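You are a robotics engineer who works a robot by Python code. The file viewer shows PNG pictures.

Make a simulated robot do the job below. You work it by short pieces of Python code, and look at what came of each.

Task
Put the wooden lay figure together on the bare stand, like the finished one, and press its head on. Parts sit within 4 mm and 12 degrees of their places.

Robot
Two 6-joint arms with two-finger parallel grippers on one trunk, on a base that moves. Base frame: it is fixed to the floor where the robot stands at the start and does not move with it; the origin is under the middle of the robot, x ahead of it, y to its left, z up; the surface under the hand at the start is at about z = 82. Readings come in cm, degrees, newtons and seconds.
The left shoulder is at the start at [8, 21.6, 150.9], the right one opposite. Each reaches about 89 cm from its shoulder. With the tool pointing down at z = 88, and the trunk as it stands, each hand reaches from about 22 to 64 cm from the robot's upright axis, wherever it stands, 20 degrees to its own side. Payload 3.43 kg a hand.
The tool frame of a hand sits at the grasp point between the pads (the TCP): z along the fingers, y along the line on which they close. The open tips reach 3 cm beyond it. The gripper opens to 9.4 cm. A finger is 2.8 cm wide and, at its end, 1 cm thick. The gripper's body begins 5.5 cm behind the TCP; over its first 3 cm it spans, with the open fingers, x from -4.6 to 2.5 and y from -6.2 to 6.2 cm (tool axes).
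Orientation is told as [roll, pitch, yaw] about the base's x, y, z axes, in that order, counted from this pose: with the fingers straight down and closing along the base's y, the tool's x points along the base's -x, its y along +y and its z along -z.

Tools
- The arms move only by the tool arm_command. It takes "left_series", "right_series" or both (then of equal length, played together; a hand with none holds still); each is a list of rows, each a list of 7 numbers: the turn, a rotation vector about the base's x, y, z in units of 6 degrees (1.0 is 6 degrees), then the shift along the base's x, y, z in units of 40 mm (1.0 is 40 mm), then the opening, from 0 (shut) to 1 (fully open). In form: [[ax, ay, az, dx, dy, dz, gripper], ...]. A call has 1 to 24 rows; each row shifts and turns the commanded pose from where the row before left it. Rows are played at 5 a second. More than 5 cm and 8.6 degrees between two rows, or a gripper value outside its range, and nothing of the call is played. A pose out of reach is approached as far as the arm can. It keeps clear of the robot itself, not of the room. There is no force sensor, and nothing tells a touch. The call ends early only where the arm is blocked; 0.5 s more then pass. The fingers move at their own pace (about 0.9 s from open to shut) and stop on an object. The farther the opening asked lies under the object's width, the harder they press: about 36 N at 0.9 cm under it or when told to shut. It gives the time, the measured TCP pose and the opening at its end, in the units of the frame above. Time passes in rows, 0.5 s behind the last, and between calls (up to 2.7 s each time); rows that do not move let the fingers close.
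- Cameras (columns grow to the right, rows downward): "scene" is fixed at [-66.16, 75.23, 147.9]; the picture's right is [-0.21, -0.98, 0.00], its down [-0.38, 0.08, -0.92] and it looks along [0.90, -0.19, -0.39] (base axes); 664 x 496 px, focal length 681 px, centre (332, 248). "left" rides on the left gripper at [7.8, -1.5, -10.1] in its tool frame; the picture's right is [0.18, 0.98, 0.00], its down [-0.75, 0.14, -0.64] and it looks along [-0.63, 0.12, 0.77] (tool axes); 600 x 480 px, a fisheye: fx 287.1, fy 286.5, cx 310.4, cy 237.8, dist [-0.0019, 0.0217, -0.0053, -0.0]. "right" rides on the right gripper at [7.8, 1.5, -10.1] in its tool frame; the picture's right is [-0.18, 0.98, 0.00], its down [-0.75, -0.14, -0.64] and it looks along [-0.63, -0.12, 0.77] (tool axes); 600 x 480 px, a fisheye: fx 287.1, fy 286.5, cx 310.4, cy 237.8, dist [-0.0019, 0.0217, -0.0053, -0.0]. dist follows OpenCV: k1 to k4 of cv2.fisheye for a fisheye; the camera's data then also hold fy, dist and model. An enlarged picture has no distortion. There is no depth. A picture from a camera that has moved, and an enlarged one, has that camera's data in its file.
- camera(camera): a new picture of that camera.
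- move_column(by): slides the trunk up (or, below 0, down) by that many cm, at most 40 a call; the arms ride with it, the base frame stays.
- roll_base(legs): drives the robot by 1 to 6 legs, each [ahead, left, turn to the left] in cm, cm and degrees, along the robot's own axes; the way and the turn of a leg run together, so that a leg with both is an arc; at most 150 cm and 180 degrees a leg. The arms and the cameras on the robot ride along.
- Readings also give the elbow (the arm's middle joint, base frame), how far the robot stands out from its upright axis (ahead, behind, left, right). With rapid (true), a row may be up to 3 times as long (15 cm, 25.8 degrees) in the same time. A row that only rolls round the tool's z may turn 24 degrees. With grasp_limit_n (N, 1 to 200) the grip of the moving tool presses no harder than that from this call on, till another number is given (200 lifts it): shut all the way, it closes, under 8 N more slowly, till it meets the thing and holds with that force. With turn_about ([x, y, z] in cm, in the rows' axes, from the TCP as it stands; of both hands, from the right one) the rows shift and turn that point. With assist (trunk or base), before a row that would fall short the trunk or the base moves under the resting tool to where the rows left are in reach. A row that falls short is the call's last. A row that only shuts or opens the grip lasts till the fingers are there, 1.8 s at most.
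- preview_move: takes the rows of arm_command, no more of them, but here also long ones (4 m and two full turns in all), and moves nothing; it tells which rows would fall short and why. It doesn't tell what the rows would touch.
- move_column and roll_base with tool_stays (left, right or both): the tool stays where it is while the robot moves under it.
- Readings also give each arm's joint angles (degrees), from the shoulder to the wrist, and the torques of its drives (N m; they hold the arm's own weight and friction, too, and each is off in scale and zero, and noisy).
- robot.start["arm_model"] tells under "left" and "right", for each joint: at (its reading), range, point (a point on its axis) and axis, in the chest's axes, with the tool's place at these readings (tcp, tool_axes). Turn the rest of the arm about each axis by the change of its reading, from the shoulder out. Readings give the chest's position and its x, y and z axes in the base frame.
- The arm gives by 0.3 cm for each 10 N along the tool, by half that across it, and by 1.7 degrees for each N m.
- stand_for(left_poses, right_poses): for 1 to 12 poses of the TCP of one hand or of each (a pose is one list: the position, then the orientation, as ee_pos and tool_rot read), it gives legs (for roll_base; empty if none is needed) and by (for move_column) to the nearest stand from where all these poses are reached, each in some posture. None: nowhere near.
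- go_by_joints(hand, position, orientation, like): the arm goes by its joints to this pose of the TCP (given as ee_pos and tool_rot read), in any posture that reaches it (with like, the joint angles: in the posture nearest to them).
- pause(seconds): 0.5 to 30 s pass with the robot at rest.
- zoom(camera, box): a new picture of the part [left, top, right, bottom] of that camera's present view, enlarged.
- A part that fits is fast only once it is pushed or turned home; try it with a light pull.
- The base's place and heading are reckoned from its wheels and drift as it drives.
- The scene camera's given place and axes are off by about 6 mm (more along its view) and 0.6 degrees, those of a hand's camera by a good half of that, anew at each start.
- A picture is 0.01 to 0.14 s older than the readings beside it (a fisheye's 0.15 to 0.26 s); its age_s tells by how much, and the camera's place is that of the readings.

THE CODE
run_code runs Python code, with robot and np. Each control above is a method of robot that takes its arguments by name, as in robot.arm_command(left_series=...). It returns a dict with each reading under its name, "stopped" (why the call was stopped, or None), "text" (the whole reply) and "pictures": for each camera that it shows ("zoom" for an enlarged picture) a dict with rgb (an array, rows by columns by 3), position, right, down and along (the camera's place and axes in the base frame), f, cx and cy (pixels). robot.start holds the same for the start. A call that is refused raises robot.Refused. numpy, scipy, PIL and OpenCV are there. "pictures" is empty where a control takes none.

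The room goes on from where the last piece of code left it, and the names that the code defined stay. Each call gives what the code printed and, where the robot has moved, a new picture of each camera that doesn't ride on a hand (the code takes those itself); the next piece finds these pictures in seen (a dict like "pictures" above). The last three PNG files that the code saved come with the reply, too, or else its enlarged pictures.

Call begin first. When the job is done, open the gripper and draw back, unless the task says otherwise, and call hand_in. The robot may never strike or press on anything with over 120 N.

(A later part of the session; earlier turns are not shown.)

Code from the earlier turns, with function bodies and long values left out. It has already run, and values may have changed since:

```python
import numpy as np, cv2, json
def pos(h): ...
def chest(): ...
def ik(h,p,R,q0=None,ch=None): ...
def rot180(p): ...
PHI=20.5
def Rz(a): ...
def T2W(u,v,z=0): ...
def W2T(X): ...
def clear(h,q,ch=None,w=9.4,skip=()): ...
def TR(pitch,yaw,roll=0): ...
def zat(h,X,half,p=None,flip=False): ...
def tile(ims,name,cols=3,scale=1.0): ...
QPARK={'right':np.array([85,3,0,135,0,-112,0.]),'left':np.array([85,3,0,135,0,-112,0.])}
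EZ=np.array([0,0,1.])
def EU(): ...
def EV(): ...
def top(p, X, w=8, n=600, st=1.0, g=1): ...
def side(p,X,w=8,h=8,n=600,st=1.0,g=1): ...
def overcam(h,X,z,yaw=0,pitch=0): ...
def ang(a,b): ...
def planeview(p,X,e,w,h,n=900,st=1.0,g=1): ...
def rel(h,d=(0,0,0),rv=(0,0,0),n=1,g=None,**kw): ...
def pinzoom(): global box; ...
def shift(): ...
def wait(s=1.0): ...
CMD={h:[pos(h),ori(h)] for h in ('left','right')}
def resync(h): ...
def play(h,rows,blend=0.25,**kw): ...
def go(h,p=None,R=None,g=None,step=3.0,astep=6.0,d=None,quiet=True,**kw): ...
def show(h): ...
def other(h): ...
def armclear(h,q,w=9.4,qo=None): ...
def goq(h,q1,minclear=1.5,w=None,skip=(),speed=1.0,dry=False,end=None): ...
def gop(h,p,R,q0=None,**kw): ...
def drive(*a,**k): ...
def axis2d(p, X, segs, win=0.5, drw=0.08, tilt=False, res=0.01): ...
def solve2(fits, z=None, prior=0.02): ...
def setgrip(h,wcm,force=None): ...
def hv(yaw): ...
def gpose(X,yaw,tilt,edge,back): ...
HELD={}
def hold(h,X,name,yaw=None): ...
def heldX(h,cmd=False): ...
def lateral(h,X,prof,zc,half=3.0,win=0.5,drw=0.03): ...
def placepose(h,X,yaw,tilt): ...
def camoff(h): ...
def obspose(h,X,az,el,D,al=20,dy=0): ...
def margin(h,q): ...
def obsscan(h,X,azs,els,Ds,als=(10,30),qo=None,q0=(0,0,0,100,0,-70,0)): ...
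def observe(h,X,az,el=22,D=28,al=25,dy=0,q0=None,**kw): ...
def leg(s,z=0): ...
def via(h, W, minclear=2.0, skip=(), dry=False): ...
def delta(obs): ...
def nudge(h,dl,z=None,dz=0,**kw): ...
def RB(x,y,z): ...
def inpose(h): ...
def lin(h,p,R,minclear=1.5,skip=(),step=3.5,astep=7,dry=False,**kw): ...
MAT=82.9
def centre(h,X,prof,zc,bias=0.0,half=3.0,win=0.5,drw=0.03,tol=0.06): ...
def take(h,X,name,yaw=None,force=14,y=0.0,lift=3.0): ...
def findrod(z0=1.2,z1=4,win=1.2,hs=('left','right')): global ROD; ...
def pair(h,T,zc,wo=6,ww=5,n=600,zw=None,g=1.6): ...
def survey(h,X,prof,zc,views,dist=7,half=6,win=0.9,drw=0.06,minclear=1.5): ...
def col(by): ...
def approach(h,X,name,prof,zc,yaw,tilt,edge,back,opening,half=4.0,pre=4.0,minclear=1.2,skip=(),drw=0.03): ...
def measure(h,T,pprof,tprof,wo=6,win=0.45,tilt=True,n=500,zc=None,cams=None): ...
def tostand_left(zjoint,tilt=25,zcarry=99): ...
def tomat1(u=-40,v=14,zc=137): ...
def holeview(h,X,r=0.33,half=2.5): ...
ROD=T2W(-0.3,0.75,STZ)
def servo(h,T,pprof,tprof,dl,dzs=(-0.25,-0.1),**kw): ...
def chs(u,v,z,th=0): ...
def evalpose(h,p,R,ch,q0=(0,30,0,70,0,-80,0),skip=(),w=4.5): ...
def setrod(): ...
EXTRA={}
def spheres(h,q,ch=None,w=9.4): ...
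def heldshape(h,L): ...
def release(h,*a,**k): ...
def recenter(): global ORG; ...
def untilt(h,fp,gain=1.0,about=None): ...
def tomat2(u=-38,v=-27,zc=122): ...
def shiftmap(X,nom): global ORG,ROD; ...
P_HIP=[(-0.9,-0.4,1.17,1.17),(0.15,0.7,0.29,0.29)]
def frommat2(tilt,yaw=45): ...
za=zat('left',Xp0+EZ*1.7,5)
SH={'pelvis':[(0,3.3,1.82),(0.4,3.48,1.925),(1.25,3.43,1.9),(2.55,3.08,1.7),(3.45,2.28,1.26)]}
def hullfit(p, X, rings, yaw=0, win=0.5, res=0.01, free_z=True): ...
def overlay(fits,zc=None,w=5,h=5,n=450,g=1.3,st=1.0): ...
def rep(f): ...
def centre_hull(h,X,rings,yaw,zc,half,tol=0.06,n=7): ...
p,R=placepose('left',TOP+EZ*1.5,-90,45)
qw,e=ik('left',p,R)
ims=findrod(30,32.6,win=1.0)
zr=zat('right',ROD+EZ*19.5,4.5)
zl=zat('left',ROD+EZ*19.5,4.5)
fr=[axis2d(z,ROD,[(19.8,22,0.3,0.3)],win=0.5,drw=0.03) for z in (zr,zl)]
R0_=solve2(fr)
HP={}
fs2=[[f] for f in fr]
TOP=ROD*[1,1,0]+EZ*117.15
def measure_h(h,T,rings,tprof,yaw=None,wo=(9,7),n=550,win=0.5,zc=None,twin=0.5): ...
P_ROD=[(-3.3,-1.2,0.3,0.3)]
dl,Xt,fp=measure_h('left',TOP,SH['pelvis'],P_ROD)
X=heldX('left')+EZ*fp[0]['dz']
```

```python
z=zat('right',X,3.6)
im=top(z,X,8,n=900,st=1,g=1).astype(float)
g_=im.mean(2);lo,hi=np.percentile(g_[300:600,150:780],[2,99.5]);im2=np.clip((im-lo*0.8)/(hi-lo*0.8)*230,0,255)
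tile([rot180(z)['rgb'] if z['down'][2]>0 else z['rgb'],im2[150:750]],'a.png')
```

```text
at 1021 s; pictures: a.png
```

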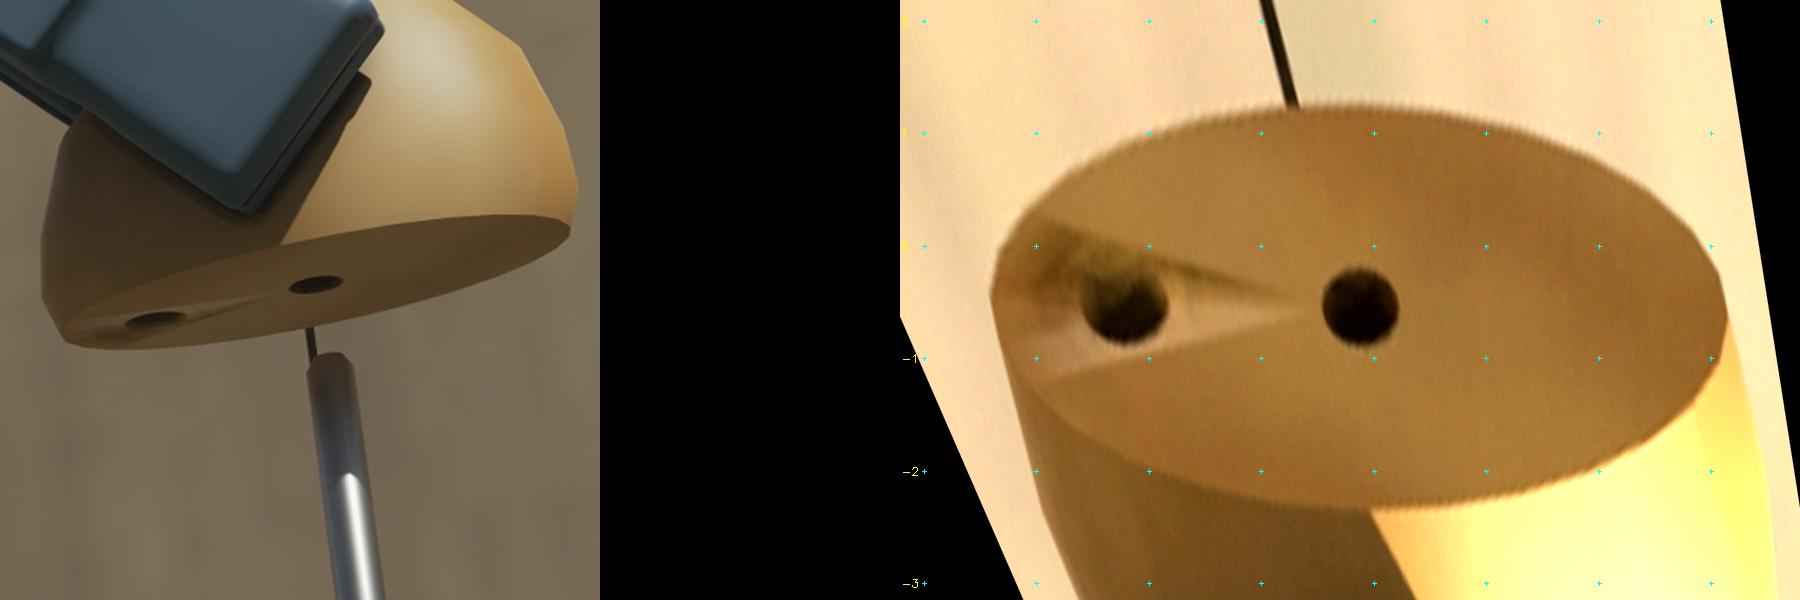

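```python
def servo_h(h,T,rings,tprof,dl,dzs=(-0.3,-0.2),**kw):
    est=[pos(h)-dl];W=[0.7]
    for dz in dzs:
        p=np.average(est,0,W);p[2]=CMD[h][0][2]+dz;go(h,p,step=0.5,blend=0)
        dl,Xt,fp=measure_h(h,T,rings,tprof,**kw);est.append(pos(h)-dl);W.append(1)
    print('ideal',np.round([W2T(e)[:2] for e in est],2).tolist())
    p=np.average(est,0,W);p[2]=CMD[h][0][2];return p,fp,np.ptp(np.array(est)[1:,:2],axis=0).max()
p,fp,spread=servo_h('left',TOP,SH['pelvis'],P_ROD,dl,dzs=(-0.35,-0.25))
assert spread<0.25
go('left',p,blend=0)
go('left',d=-EZ*0.9,step=0.15,blend=0)
dl,Xt,fp=measure_h('left',TOP,SH['pelvis'],[(-4.5,-2.5,0.3,0.3)])
```

```text
right part -0.06 dc 0.02 c0 0.03 dz -0.27 tilt -0.3 dr -0.04 good 0.67 | peg -0.01 (s 0.17)
left part 0.00 dc -0.04 c0 -0.02 dz -0.23 tilt -0.9 dr 0.01 good 0.65 | peg -0.05 (s 0.24)
delta uv [-0.06  0.04] read-cmd [0.   0.03 0.05] bottom z (observer) 117.74
right part -0.10 dc 0.01 c0 0.02 dz -0.21 tilt -0.3 dr -0.02 good 0.62 | peg -0.02 (s 0.16)
left part 0.11 dc 0.12 c0 0.15 dz -0.18 tilt -1.1 dr -0.00 good 0.69 | peg -0.01 (s 0.25)
delta uv [-0.12  0.06] read-cmd [0.03 0.08 0.03] bottom z (observer) 117.53
ideal [[-0.43, 1.49], [-0.37, 1.48], [-0.24, 1.51]]
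right part -0.16 dc 0.00 c0 0.01 dz -0.16 tilt -0.4 dr -0.02 good 0.65 | peg 0.00 (s 0.16)
left part -0.13 dc 0.06 c0 0.09 dz -0.32 tilt -1.2 dr 0.01 good 0.64 | peg -0.09 (s 0.21)
delta uv [0.02 0.17] read-cmd [0.14 0.17 0.05] bottom z (observer) 116.7
at 1026 s; pictures: scene, a.png
```

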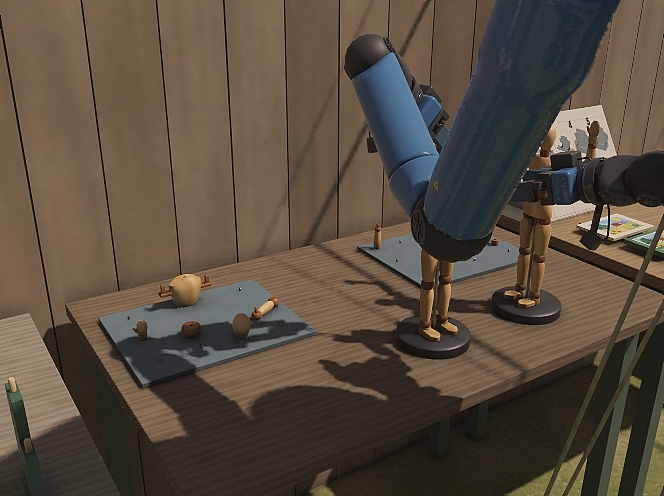

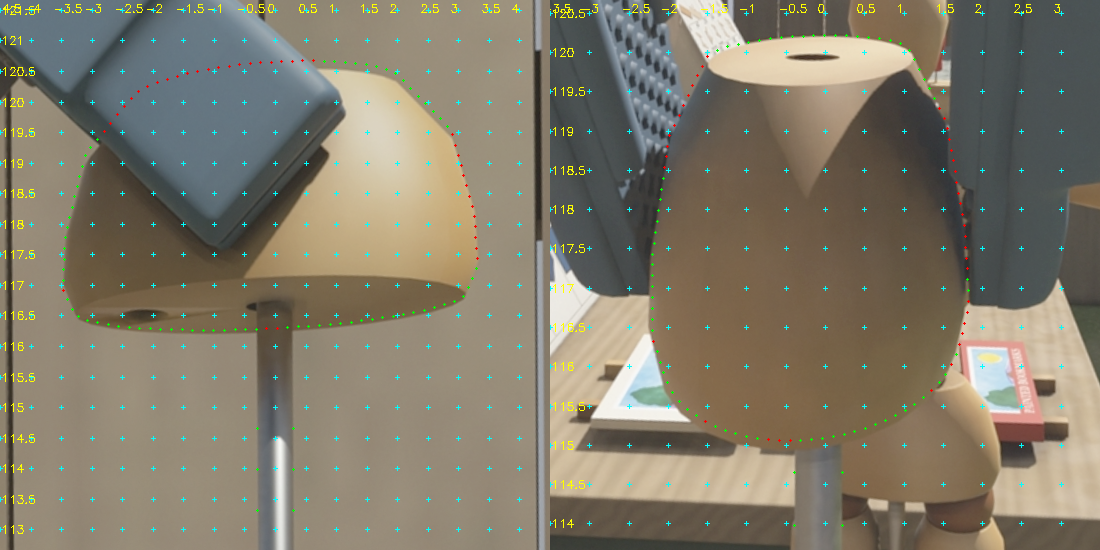

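```python
go('left',d=-EZ*4.0,step=0.3,blend=0)
dl,Xt,fp=measure_h('left',TOP,SH['pelvis'],[(-8,-6.3,0.3,0.3)],n=450)
```

```text
right part -0.10 dc 0.00 c0 0.01 dz -0.06 tilt -0.2 dr -0.00 good 0.55 | peg 0.00 (s 0.17)
left part -0.10 dc 0.05 c0 0.04 dz -0.15 tilt 0.2 dr -0.01 good 0.69 | peg -0.10 (s 0.24)
delta uv [-0.01  0.1 ] read-cmd [ 0.07  0.08 -0.02] bottom z (observer) 112.73
at 1030 s; pictures: scene, a.png
```

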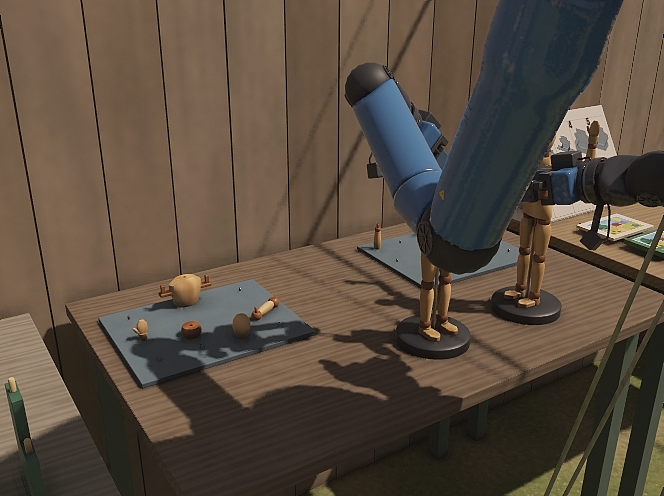

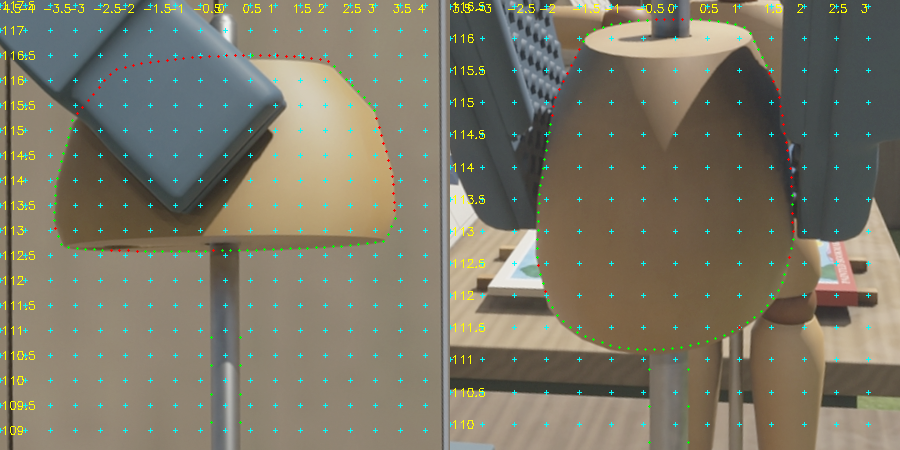

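```python
go('left',d=-EV()*0.06-EZ*4.2,step=0.4,blend=0)
dl,Xt,fp=measure_h('left',TOP,SH['pelvis'],[(-12,-10.3,0.3,0.3)],n=450)
go('left',d=-dl*0.6-EZ*4.1,step=0.4,blend=0)
HIP=ROD+EZ*18.5
p,R=obspose('right',HIP+EZ*1.5,12,-12,26,30);lin('right',p,R)
X=heldX('left');z=zat('right',X,4.5);a=hullfit(z,X,SH['pelvis'],90);print(rep(a))
tile([side(z,HIP+EZ*2,9,6,500,st=0.5,g=1.5),top(z,X+EZ*a['dz'],8,n=500,st=0.5,g=1.6)],'a.png')
```

```text
right part -0.11 dc -0.03 c0 -0.05 dz -0.21 tilt 0.6 dr -0.04 good 0.71 | peg -0.04 (s 0.15)
left part -0.12 dc -0.20 c0 -0.23 dz -0.25 tilt 1.0 dr 0.01 good 0.67 | peg -0.07 (s 0.23)
delta uv [0.05 0.08] read-cmd [-0.17  0.04 -0.05] bottom z (observer) 108.35
dc -0.18 c0 -0.17 dz -0.21 tilt -0.4 dr -0.04 good 0.58
at 1038 s; pictures: scene, a.png
```

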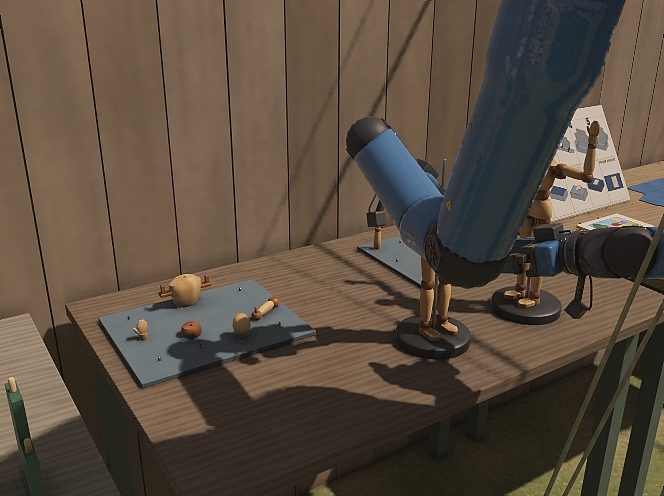

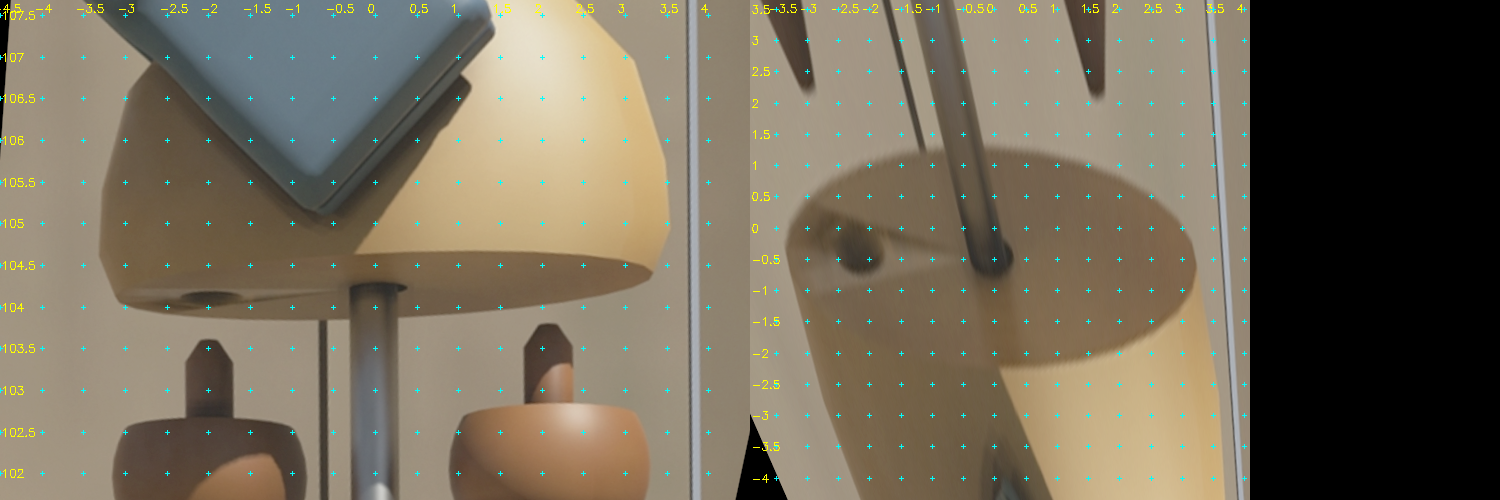

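```python
go('left',d=-EZ*0.95,step=0.15,blend=0)
X=heldX('left');z=zat('right',X,4.5);a=hullfit(z,X,SH['pelvis'],90);print(rep(a),Rz(-PHI)@(pos('left')-CMD['left'][0]))
tile([side(z,HIP+EZ*1.5,9,6,500,st=0.5,g=1.5)],'a.png')
```

```text
dc -0.02 c0 -0.01 dz -0.27 tilt -0.4 dr -0.02 good 0.54 [ 0.06  0.13 -0.07]
at 1040 s; pictures: scene, a.png
```

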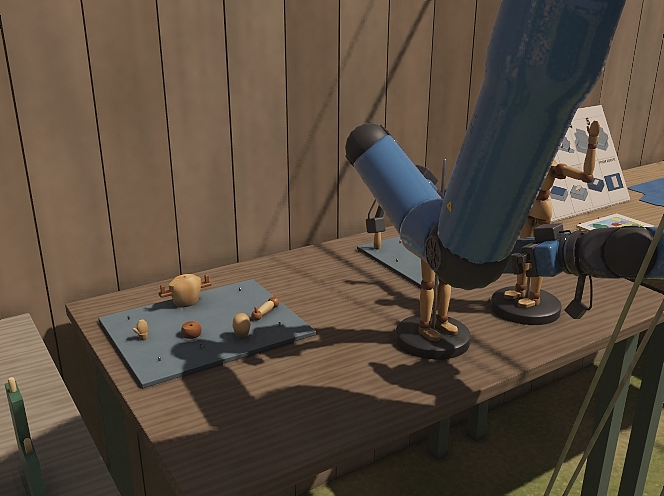

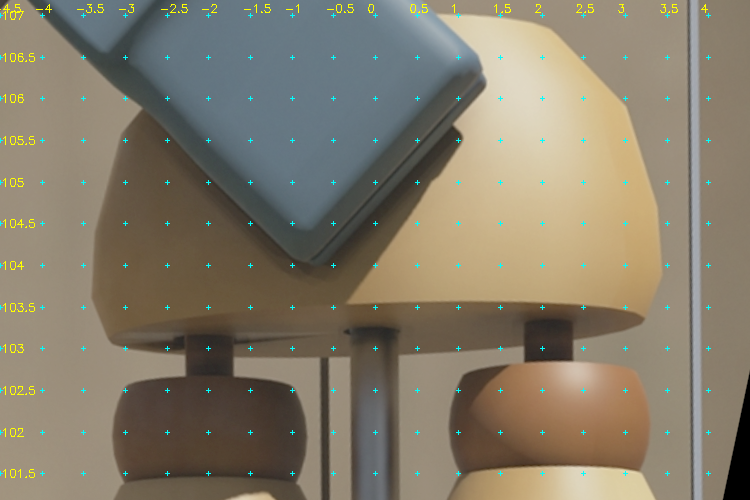

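```python
go('left',d=-EZ*0.52,step=0.15,blend=0)
release('left',5.8,6,3)
z=zat('right',HIP+EZ*1.5,5.5);a=hullfit(z,HIP,SH['pelvis'],90);print(rep(a))
im0=overlay([a],HIP[2]+1,9,7,450)
EXTRA['pelvisA']=((0,-1.5,104),(0,1.5,104),2.2);setrod()
def tomat1(u=-40,v=14,zc=137):
    lin('left',T2W(-4,24,max(110,pos('left')[2])),TR(40,-45))
    lin('right',T2W(-21,-7,max(104,pos('right')[2]-3)),TR(50,25));lin('right',*inpose('right'))
    lin('left',T2W(-2,28,112),TR(35,-10))
    drive(u,v);col(zc-chest()[0][2])
tomat1(-43,14,140)
setgrip('left',6)
Xw=T2W(23.9,38.9,MAT)
R=TR(12,0);lin('left',Xw+EZ*2-R[:,2]*8,R)
Y,z,uv=holeview('left',Xw+EZ*2.1,0.34,half=3.2);shiftmap(Y,(23.9,38.9));Xw=Y-EZ*2.1
p,R=gpose(Xw,10,45,0.55,-0.7);lin('left',p-R[:,2]*5+EZ*1,R,skip=('waist',))
zb=zat('left',Xw+EZ*1,3)
tile([im0,side(zb,Xw+EZ*1,5,5,600,st=0.5)],'a.png');print(W2T(zb['position']))
```

```text
dc 0.01 c0 0.01 dz -0.16 tilt 0.0 dr -0.01 good 0.67
drive [[9.2, 9.3, 0.0]] (8.7, 'pelvisA/finger')
base at [-42.58  14.07 150.68] 19.906257299844516
chest z 139.97
hole [23.9  38.64 85.  ] 0.73 0.341
map shifted [ 0.   -0.26  0.  ]
[ 6.15 34.55 92.8 ]
at 1065 s; pictures: scene, a.png
```

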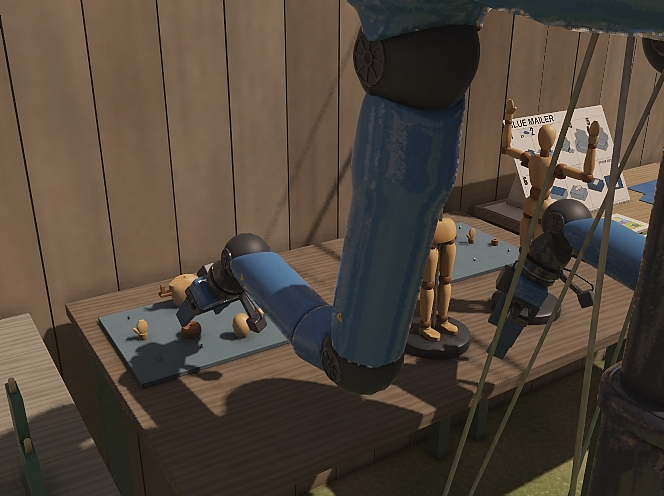

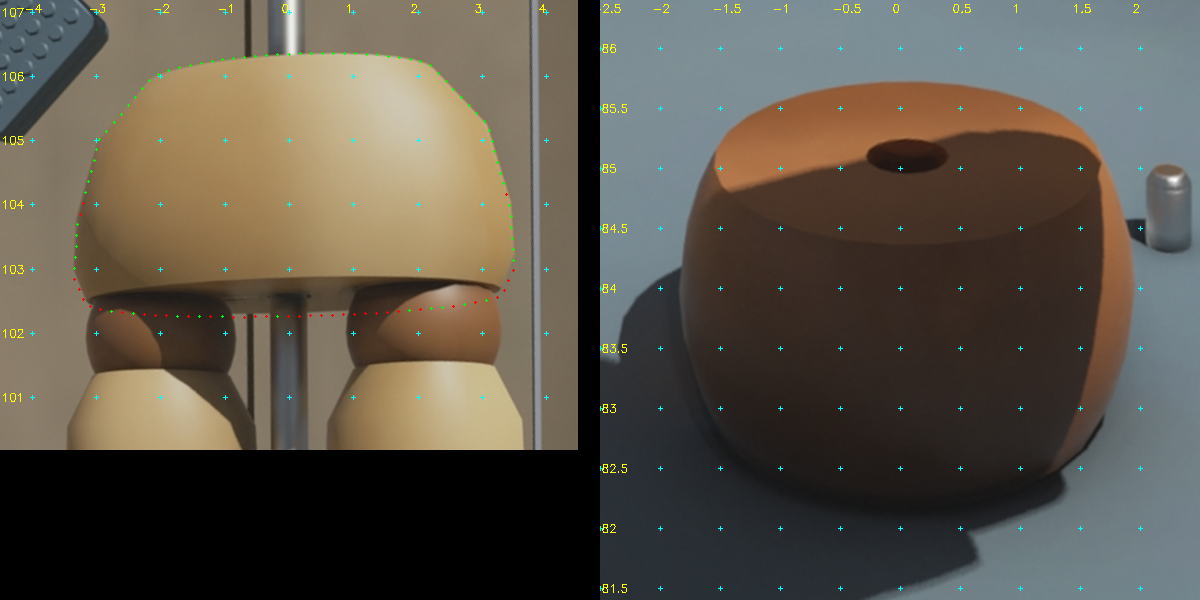

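```python
SH['waist']=[(z,r,r) for z,r in ((0,1.6),(0.25,1.72),(0.55,1.82),(1.06,1.88),(1.57,1.82),(1.87,1.72),(2.12,1.6))]
fb=hullfit(zb,Xw,SH['waist']);print(rep(fb));Xw=Xw+fb['e']*fb['dc']
p,R=gpose(Xw,-15,45,0.6,-0.7);lin('left',p-R[:,2]*4+EZ*1,R,skip=('waist',))
setgrip('left',5.4)
lin('left',p+EZ*0.4,R,skip=('waist','table'),step=1.2,minclear=1.0);go('left',p,step=0.3)
Xw,f=centre_hull('left',Xw,SH['waist'],0,1.05,3.2)
print('z err',(pos('left')-p)[2])
take('left',Xw,'waist',0,force=10,lift=4);heldshape('left',[(1,1.9)])
X=heldX('left');g=hullfit(zat('left',X+EZ*1,3.2),X,SH['waist']);print(rep(g))
tile([overlay([f],None,6,6,400),overlay([g],None,6,6,400)],'b.png')
def tostand_top(tilt=45):
    lin('left',T2W(8,32,101),TR(tilt,-20),minclear=1.0)
    col(150.8-chest()[0][2]);drive(-52,5.5)
    lin('left',*placepose('left',ROD*[1,1,0]+EZ*119.5+EV()*8-EU()*2,-70,tilt))
    observe('right',ROD*[1,1,0]+EZ*117.15,12,-15,26,30,q0=(-30,-35,0,133,-30,-35,30))
tostand_top()
tile(findrod(27.5,30,win=1.2),'a.png')
```

```text
dc 0.05 c0 0.04 dz 0.08 tilt 0.5 dr -0.00 good 0.62
y 0.00 dc 0.05 c0 0.03 dz 0.10 tilt 0.8 dr -0.09 good 0.45
z err -0.07132034355964834
width 3.6
width 3.6 off [ 1.34 -0.01  3.32]
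dc 0.04 c0 0.03 dz 0.10 tilt 0.6 dr -0.08 good 0.67
chest z 150.85
drive [[-9.0, -8.7, 0.0]] (8.6, 'pelvisA/finger')
base at [-51.83   5.72 150.73] 19.998770869544416
rod [-0.54  0.57 84.18] [-0.05, -0.49] [0.25, 0.31]
at 1090 s; pictures: scene, b.png, a.png
```

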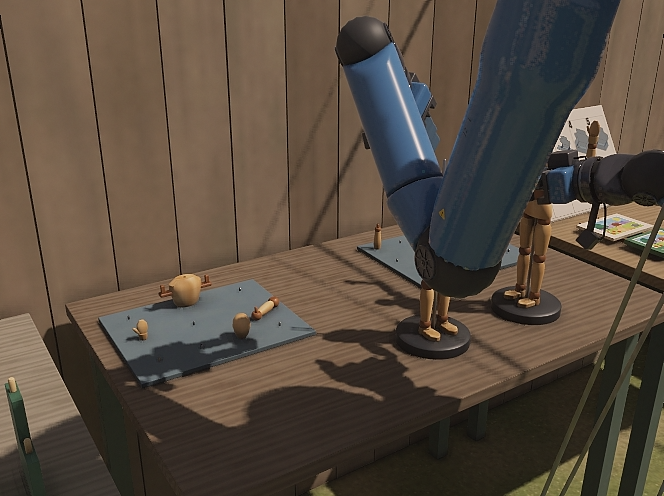

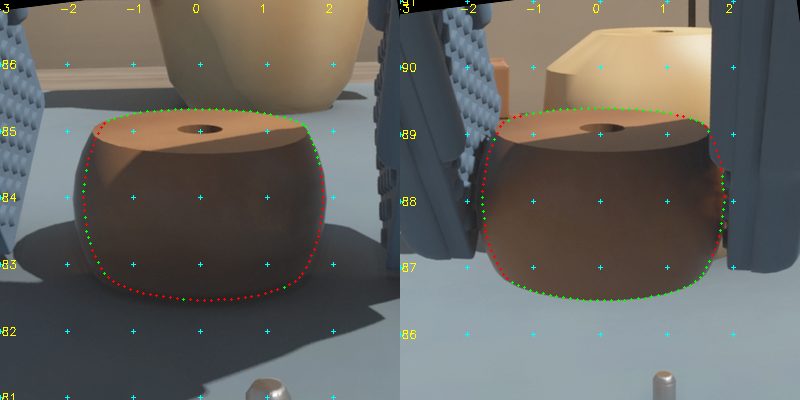

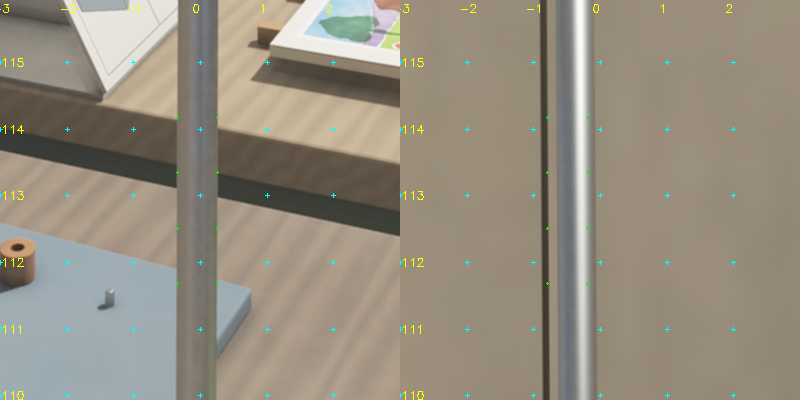

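```python
lin('right',*obspose('right',ROD*[1,1,0]+EZ*117.15,15.5,-17,25,30))
b=findrod(27.5,30,win=0.5);recenter();TOP=ROD*[1,1,0]+EZ*117.15
lin('left',*placepose('left',TOP+EZ*2.2,-90,45),minclear=0.3)
go('left',*placepose('left',TOP+EZ*1.0,-90,45),step=0.6)
dl,Xt,fp=measure_h('left',TOP,SH['waist'],P_ROD,wo=(6,6))
```

```text
rod [-0.37  0.22 84.18] [-0.02, 0.38] [0.24, 0.17]
right part 0.36 dc 0.19 c0 0.19 dz 0.21 tilt -0.3 dr 0.01 good 0.60 | peg -0.01 (s 0.14)
left part -0.07 dc 0.00 c0 -0.00 dz -0.01 tilt 0.1 dr -0.06 good 0.62 | peg -0.03 (s 0.27)
delta uv [ 0.08 -0.36] read-cmd [ 0.06 -0.12 -0.07] bottom z (observer) 118.27
at 1094 s; pictures: scene, a.png
```

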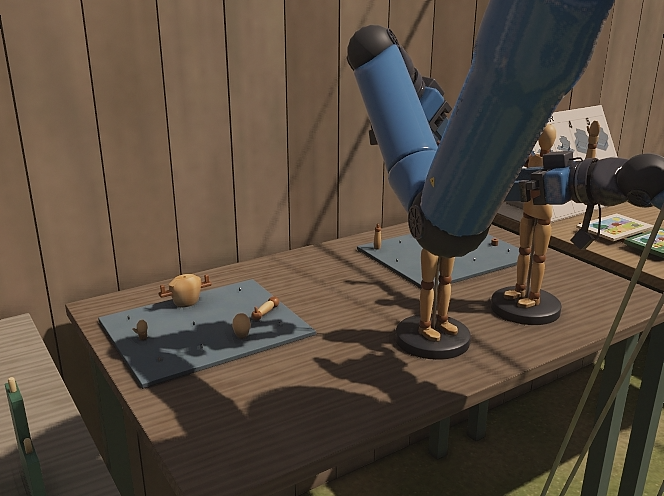

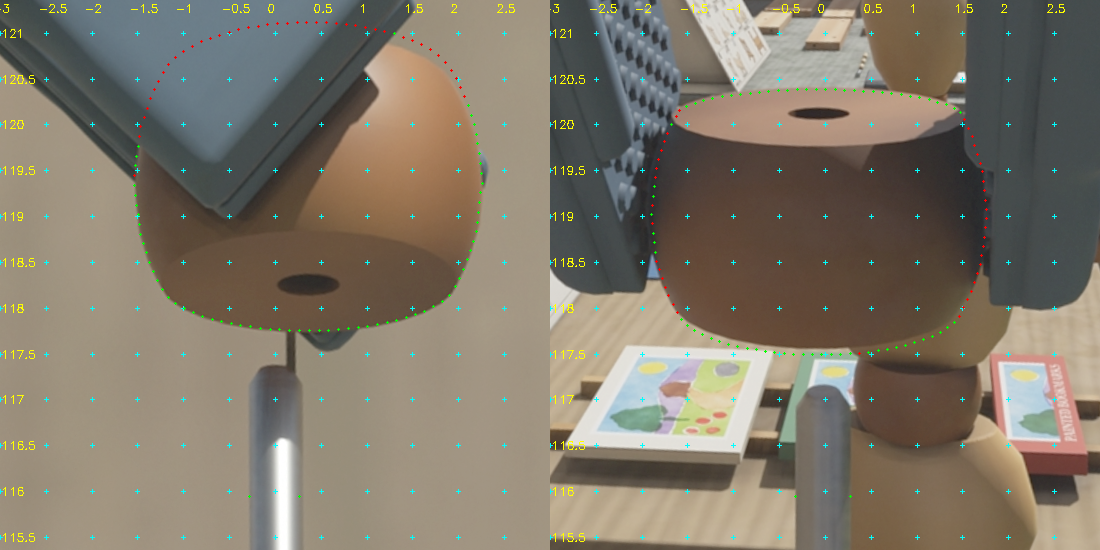

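```python
p,fp,spread=servo_h('left',TOP,SH['waist'],P_ROD,dl,dzs=(-0.35,-0.3),wo=(6,6))
assert spread<0.25
go('left',p,blend=0)
go('left',d=-EZ*1.0,step=0.15,blend=0)
dl,Xt,fp=measure_h('left',TOP,SH['waist'],[(-4.5,-2.5,0.3,0.3)],wo=(6,6),n=450)
```

```text
right part 0.10 dc 0.18 c0 0.18 dz 0.31 tilt -0.0 dr -0.00 good 0.60 | peg 0.02 (s 0.16)
left part -0.11 dc 0.02 c0 0.04 dz 0.26 tilt -0.8 dr -0.04 good 0.40 | peg 0.01 (s 0.25)
delta uv [ 0.12 -0.05] read-cmd [ 0.12 -0.09 -0.2 ] bottom z (observer) 117.89
right part 0.11 dc 0.24 c0 0.24 dz 0.28 tilt -0.1 dr 0.01 good 0.56 | peg 0.01 (s 0.16)
left part -0.22 dc 0.01 c0 -0.01 dz 0.04 tilt 1.1 dr 0.01 good 0.48 | peg -0.10 (s 0.24)
delta uv [ 0.12 -0.07] read-cmd [ 0.18  0.01 -0.07] bottom z (observer) 117.69
ideal [[-0.39, 1.71], [-0.39, 1.66], [-0.33, 1.76]]
right part -0.11 dc 0.00 c0 0.01 dz 0.16 tilt -0.3 dr 0.01 good 0.52 | peg -0.11 (s 0.17)
left part -0.06 dc 0.07 c0 0.05 dz 0.10 tilt 0.9 dr -0.08 good 0.57 | peg 0.04 (s 0.24)
delta uv [0.1  0.02] read-cmd [ 0.07 -0.07  0.  ] bottom z (observer) 116.64
at 1099 s; pictures: scene, a.png
```

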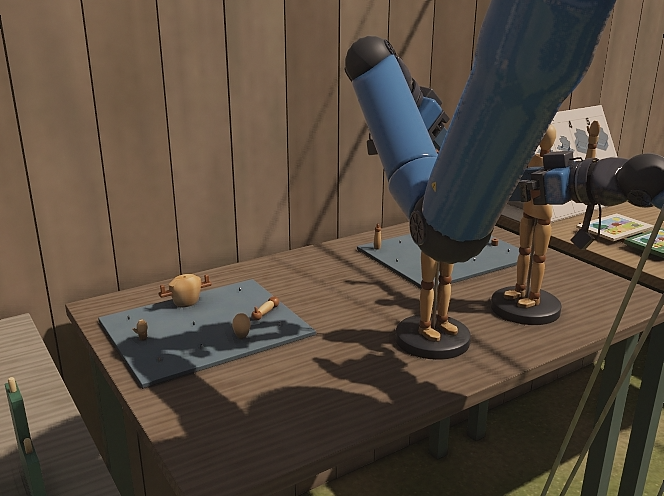

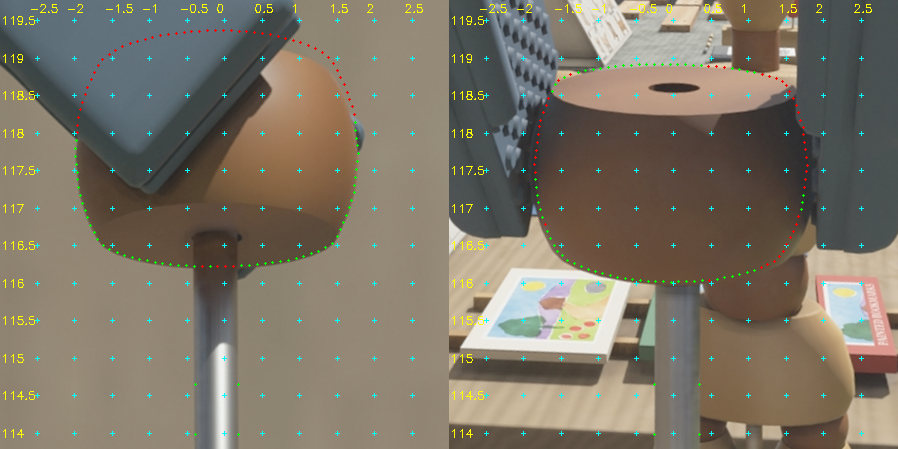

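```python
go('left',d=-EV()*0.05-EU()*0.04-EZ*5.0,step=0.4,blend=0)
dl,Xt,fp=measure_h('left',TOP,SH['waist'],[(-9.5,-7,0.3,0.3)],wo=(6,6),n=400)
z=zat('right',TOP-EZ*1,3);print(axis2d(z,TOP,[(-2.5,-0.6,0.3,0.3)],drw=0.03)['dc'])
```

```text
right part -0.05 dc 0.15 c0 0.15 dz 0.15 tilt -0.3 dr -0.00 good 0.52 | peg -0.09 (s 0.17)
left part -0.09 dc -0.10 c0 -0.12 dz 0.21 tilt 0.6 dr -0.01 good 0.45 | peg -0.04 (s 0.26)
delta uv [ 0.06 -0.02] read-cmd [-0.03  0.04  0.13] bottom z (observer) 111.76
-0.13999999999999968
at 1103 s; pictures: scene, a.png
```

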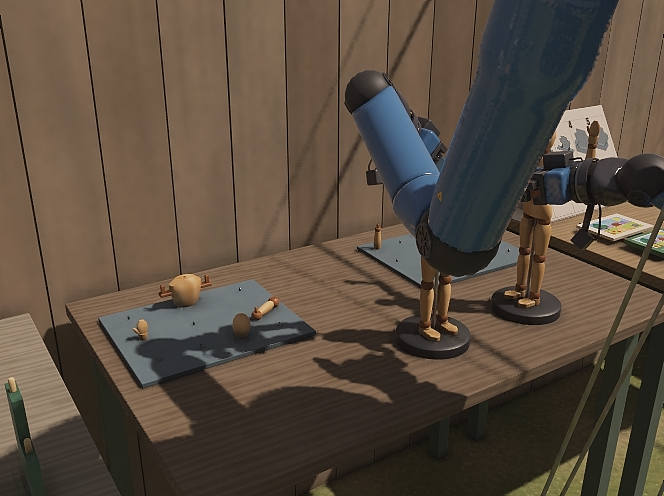

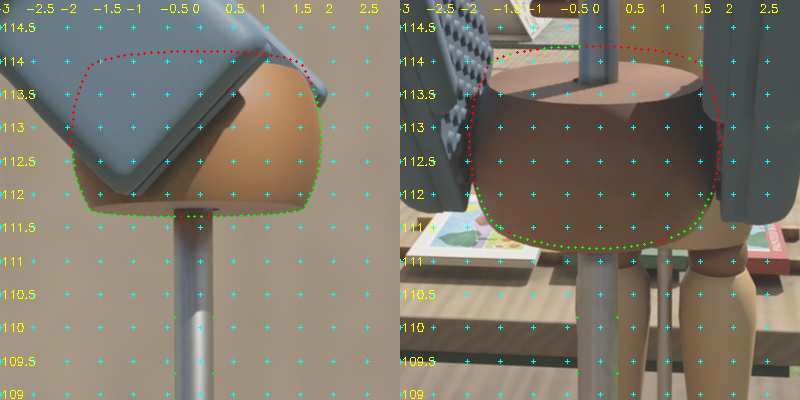

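```python
go('left',d=-EZ*4.9,step=0.4,blend=0)
z=zat('right',ROD+EZ*22.3,4);a=hullfit(z,heldX('left'),SH['waist']);b=hullfit(z,HIP,SH['pelvis'],90)
gap=heldX('left')[2]+a['dz']-(HIP[2]+b['dz']+3.45);print(rep(a),rep(b),gap,(pos('left')-CMD['left'][0])[2])
tile([overlay([b,a],106.3,8,7,450,st=0.5)],'a.png')
```

```text
dc 0.16 c0 0.17 dz 0.24 tilt -0.8 dr -0.09 good 0.50 dc 0.11 c0 0.06 dz 0.07 tilt 1.8 dr -0.03 good 0.48 0.4895709184540209 -0.1274988418837637
at 1106 s; pictures: scene, a.png
```

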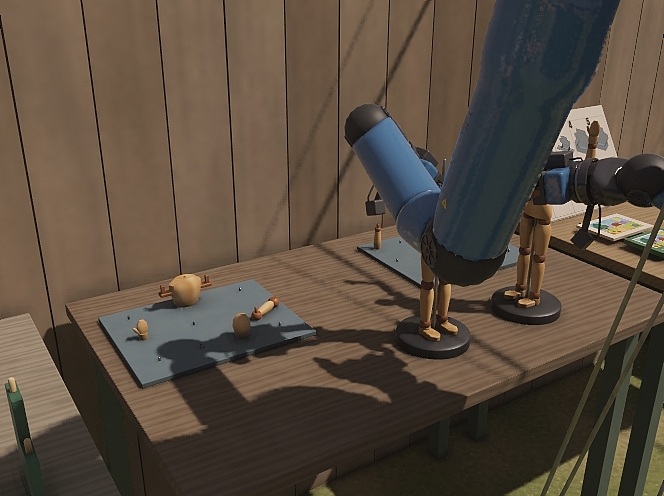

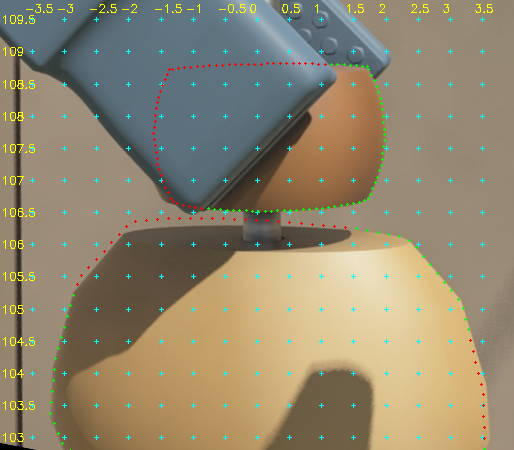

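```python
go('left',d=-EZ*0.62,step=0.15,blend=0)
release('left',5.6,6,3)
z=zat('right',ROD+EZ*22.3,4.5);tile([side(z,ROD+EZ*22.3,8,8,450,st=0.5)],'a.png')
EXTRA['waistA']=((0,0,106.5),(0,0,107),2.0);setrod()
Xc=T2W(36.3,35.1,MAT)
for st in ((-37,18,118),(-37,14,118),(-37,18,122),(-36,20,120)):
    for tl in (40,45):
        p,R=gpose(Xc,-90,tl,3.0,-0.3);print(st,tl,evalpose('left',p,R,chs(*st),q0=(10,50,0,50,40,-80,-80),skip=('chest','chestbar'),w=6.5),evalpose('left',p+EZ*6,R,chs(*st),q0=(10,50,0,50,40,-80,-80),skip=('chest','chestbar'),w=6.5),clear('right',QPARK['right'],chs(*st)))
```

```text
(-37, 18, 118) 40 ([9, 64, 0, 30, 40, -99, -94], (2.7, 'table/finger')) ([9, 65, 0, 39, 41, -106, -88], (8.7, 'table/finger')) (2.5, 'table/finger')
(-37, 18, 118) 45 ([10, 66, 0, 23, 44, -97, -98], (2.7, 'table/finger')) ([10, 66, 0, 35, 46, -105, -89], (8.7, 'table/finger')) (2.5, 'table/finger')
(-37, 14, 118) 40 ([12, 70, 0, 18, 39, -96, -101], (2.7, 'table/finger')) ([12, 68, 0, 33, 41, -106, -93], (8.7, 'table/finger')) (2.5, 'table/finger')
(-37, 14, 118) 45 None ([14, 70, 0, 27, 45, -104, -95], (8.7, 'table/finger')) (2.5, 'table/finger')
(-37, 18, 122) 40 None ([9, 64, 0, 34, 40, -102, -92], (8.7, 'table/finger')) (4.2, 'table/finger')
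(-37, 18, 122) 45 None ([10, 65, 0, 29, 45, -100, -94], (8.7, 'table/finger')) (4.2, 'table/finger')
(-36, 20, 120) 40 ([7, 59, 0, 38, 40, -100, -92], (2.7, 'table/finger')) ([7, 60, 0, 45, 42, -107, -85], (8.7, 'table/finger')) (2.1, 'table/finger')
(-36, 20, 120) 45 ([9, 60, 0, 33, 45, -98, -94], (2.7, 'table/finger')) ([9, 60, 0, 43, 46, -105, -87], (8.7, 'table/finger')) (2.1, 'table/finger')
at 1113 s; pictures: scene, a.png
```

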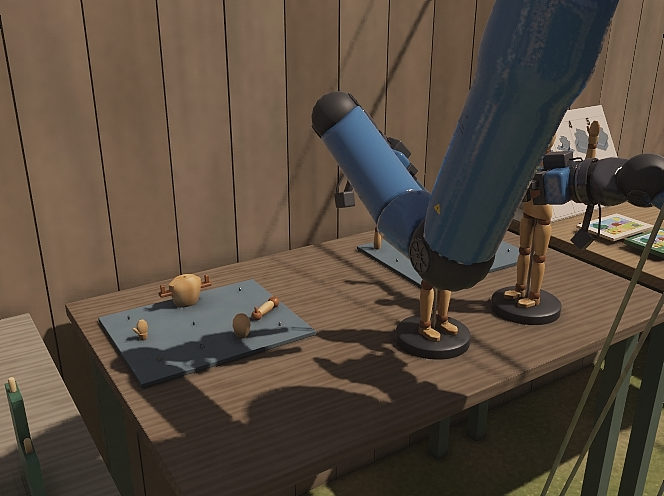

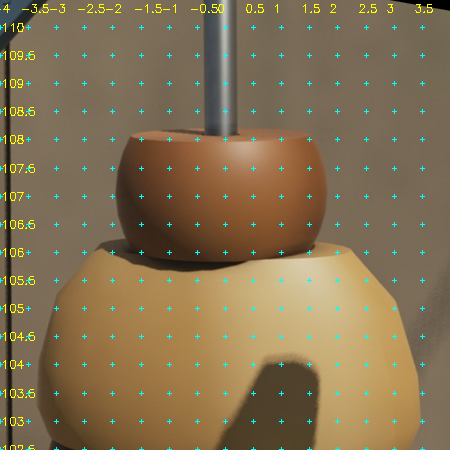

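```python
QPARK['right']=np.array([88,2,0,138,0,-100,0.])
lin('left',T2W(-4,24,114),TR(40,-45))
lin('right',T2W(-21,-7,110),TR(50,25));lin('right',*inpose('right'))
lin('left',T2W(-2,28,114),TR(40,-10))
drive(-64,5.5)
goq('right',[0,-10,0,125,0,-85,0]);goq('right',[20,0,0,130,0,-95,0]);goq('right',QPARK['right'])
drive(-64,20);drive(-37.3,20)
goq('left',[0,42,0,88,0,-75,0]);show('left')
col(119-chest()[0][2]);show('left');show('right')
setgrip('left',7.5)
Xc=T2W(36.3,35.1,MAT)
R=TR(32,0);lin('left',Xc+EZ*6-R[:,2]*9,R)
Y,z,uv=holeview('left',Xc+EZ*6.27,0.315,half=3.2);shiftmap(Y,(36.3,35.1));Xc=Y-EZ*6.27
za=zat('left',Xc+EZ*3,7)
R=TR(45,-90);lin('left',T2W(31,42,100),TR(42,-50));lin('left',Xc+EZ*4-R[:,2]*10,R)
zb=zat('left',Xc+EZ*3,5)
tile([side(za,Xc+EZ*3,12,9,600,st=0.5),side(zb,Xc+EZ*3,8,9,600,st=0.5)],'a.png');print(W2T(za['position']),W2T(zb['position']))
```

```text
drive [[-11.8, 0.0, 0.0]] (10.4, 'figh1/body')
base at [-64.29   5.63 150.75] 19.973316806308663
Traceback (most recent call last):
  File "code137", line 7, in <module>
    goq('right',[0,-10,0,125,0,-85,0]);goq('right',[20,0,0,130,0,-95,0]);goq('right',QPARK['right'])
                                       ~~~^^^^^^^^^^^^^^^^^^^^^^^^^^^^^^
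  File "code38", line 41, in goq
    if c[0]<minclear: raise RuntimeError('too close %s'%(c,))
                      ^^^^^^^^^^^^^^^^^^^^^^^^^^^^^^^^^^^^^^^
RuntimeError: too close (-1.3, 'figarms/finger')
at 1127 s; pictures: scene
```

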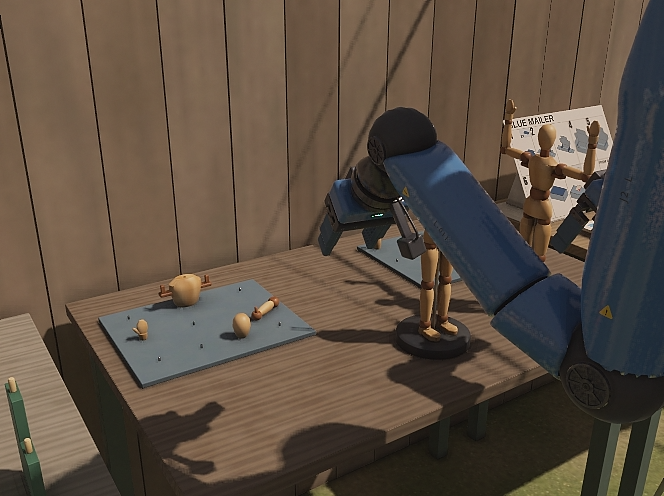

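```python
drive(-74,5.5)
goq('right',[20,-2,0,126,0,-100,0],minclear=4);goq('right',QPARK['right'],minclear=4)
drive(-64,20);drive(-37.3,20)
goq('left',[0,42,0,88,0,-75,0]);show('left')
col(119-chest()[0][2]);show('left');show('right')
setgrip('left',7.5)
Xc=T2W(36.3,35.1,MAT)
R=TR(32,0);lin('left',Xc+EZ*6-R[:,2]*9,R)
Y,z,uv=holeview('left',Xc+EZ*6.27,0.315,half=3.2);shiftmap(Y,(36.3,35.1));Xc=Y-EZ*6.27
za=zat('left',Xc+EZ*3,7)
tile([side(za,Xc+EZ*3,12,9,600,st=0.5)],'a.png');print(W2T(za['position']))
```

```text
drive [[-10.0, -0.2, 0.0]] (3.3, 'figh1/body')
base at [-75.     5.53 150.75] 20.011498878105744
drive [[10.5, 14.5, 0.0]] (28.2, 'table/finger')
base at [-63.83  19.93 150.88] 19.761355413138457
drive [[0.0, 0.0, 0.7], [26.3, -0.0, 0.0]] (10.2, 'figh1/fore')
base at [-36.24  20.1  150.7 ] 20.45009354658572
left T [ 42.19  41.38 132.19] rpy [-0.2, -55.0, 0.2] w 5.57 j [-0.2, 42.2, 0.0, 87.7, -0.1, -74.9, 0.2]
chest z 119.11
left T [ 42.1   41.39 100.34] rpy [-0.2, -55.0, 0.2] w 5.57 j [-0.2, 42.0, 0.0, 87.6, -0.1, -74.7, 0.2]
right T [-27.19 -42.96  88.7 ] rpy [0.1, -40.1, -88.3] w 9.42 j [88.3, 1.4, 0.0, 137.3, 0.2, -98.6, 0.0]
hole [36.41 35.16 89.17] 0.72 0.319
map shifted [0.11 0.06 0.  ]
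[ 19.05  33.57 101.  ]
at 1152 s; pictures: scene, a.png
```

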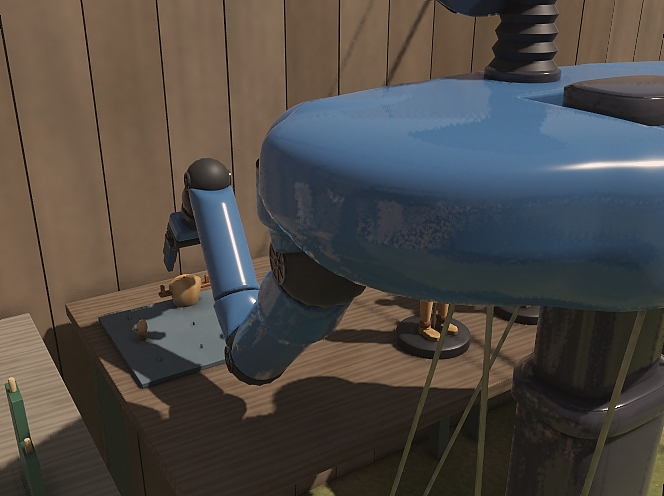

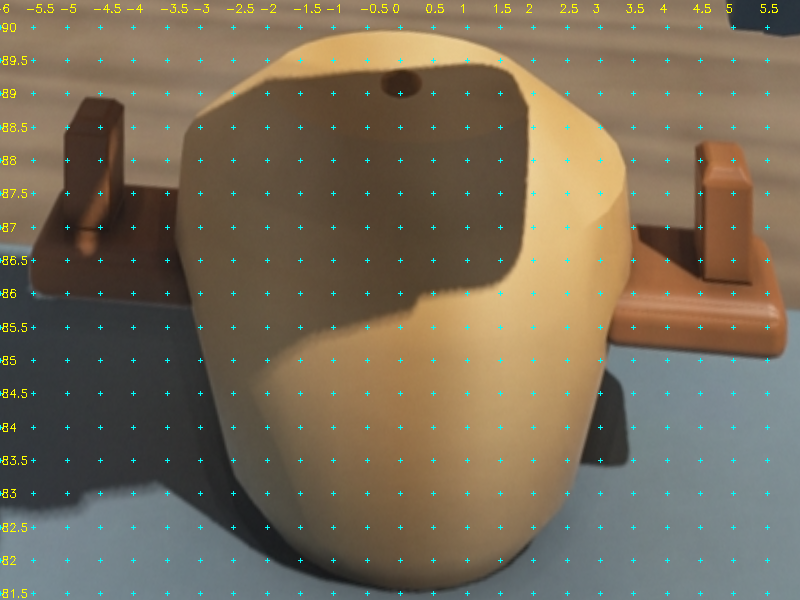

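```python
lin('left',T2W(32,42,99),TR(42,-50));R=TR(45,-90);lin('left',Xc+EZ*4-R[:,2]*8.5,R)
zb=zat('left',Xc+EZ*3,5.5)
tile([top(za,Xc+EZ*3.7,12,n=700,st=0.5),side(zb,Xc+EZ*3,8,9,700,st=0.5)],'a.png');print(W2T(zb['position']));show('left')
```

```text
[35.05 54.32 94.8 ]
left T [36.26 41.2  92.94] rpy [0.2, -45.1, -89.9] w 7.5 j [12.3, 64.8, 0.0, 32.5, 45.3, -103.7, -93.5]
at 1157 s; pictures: scene, a.png
```

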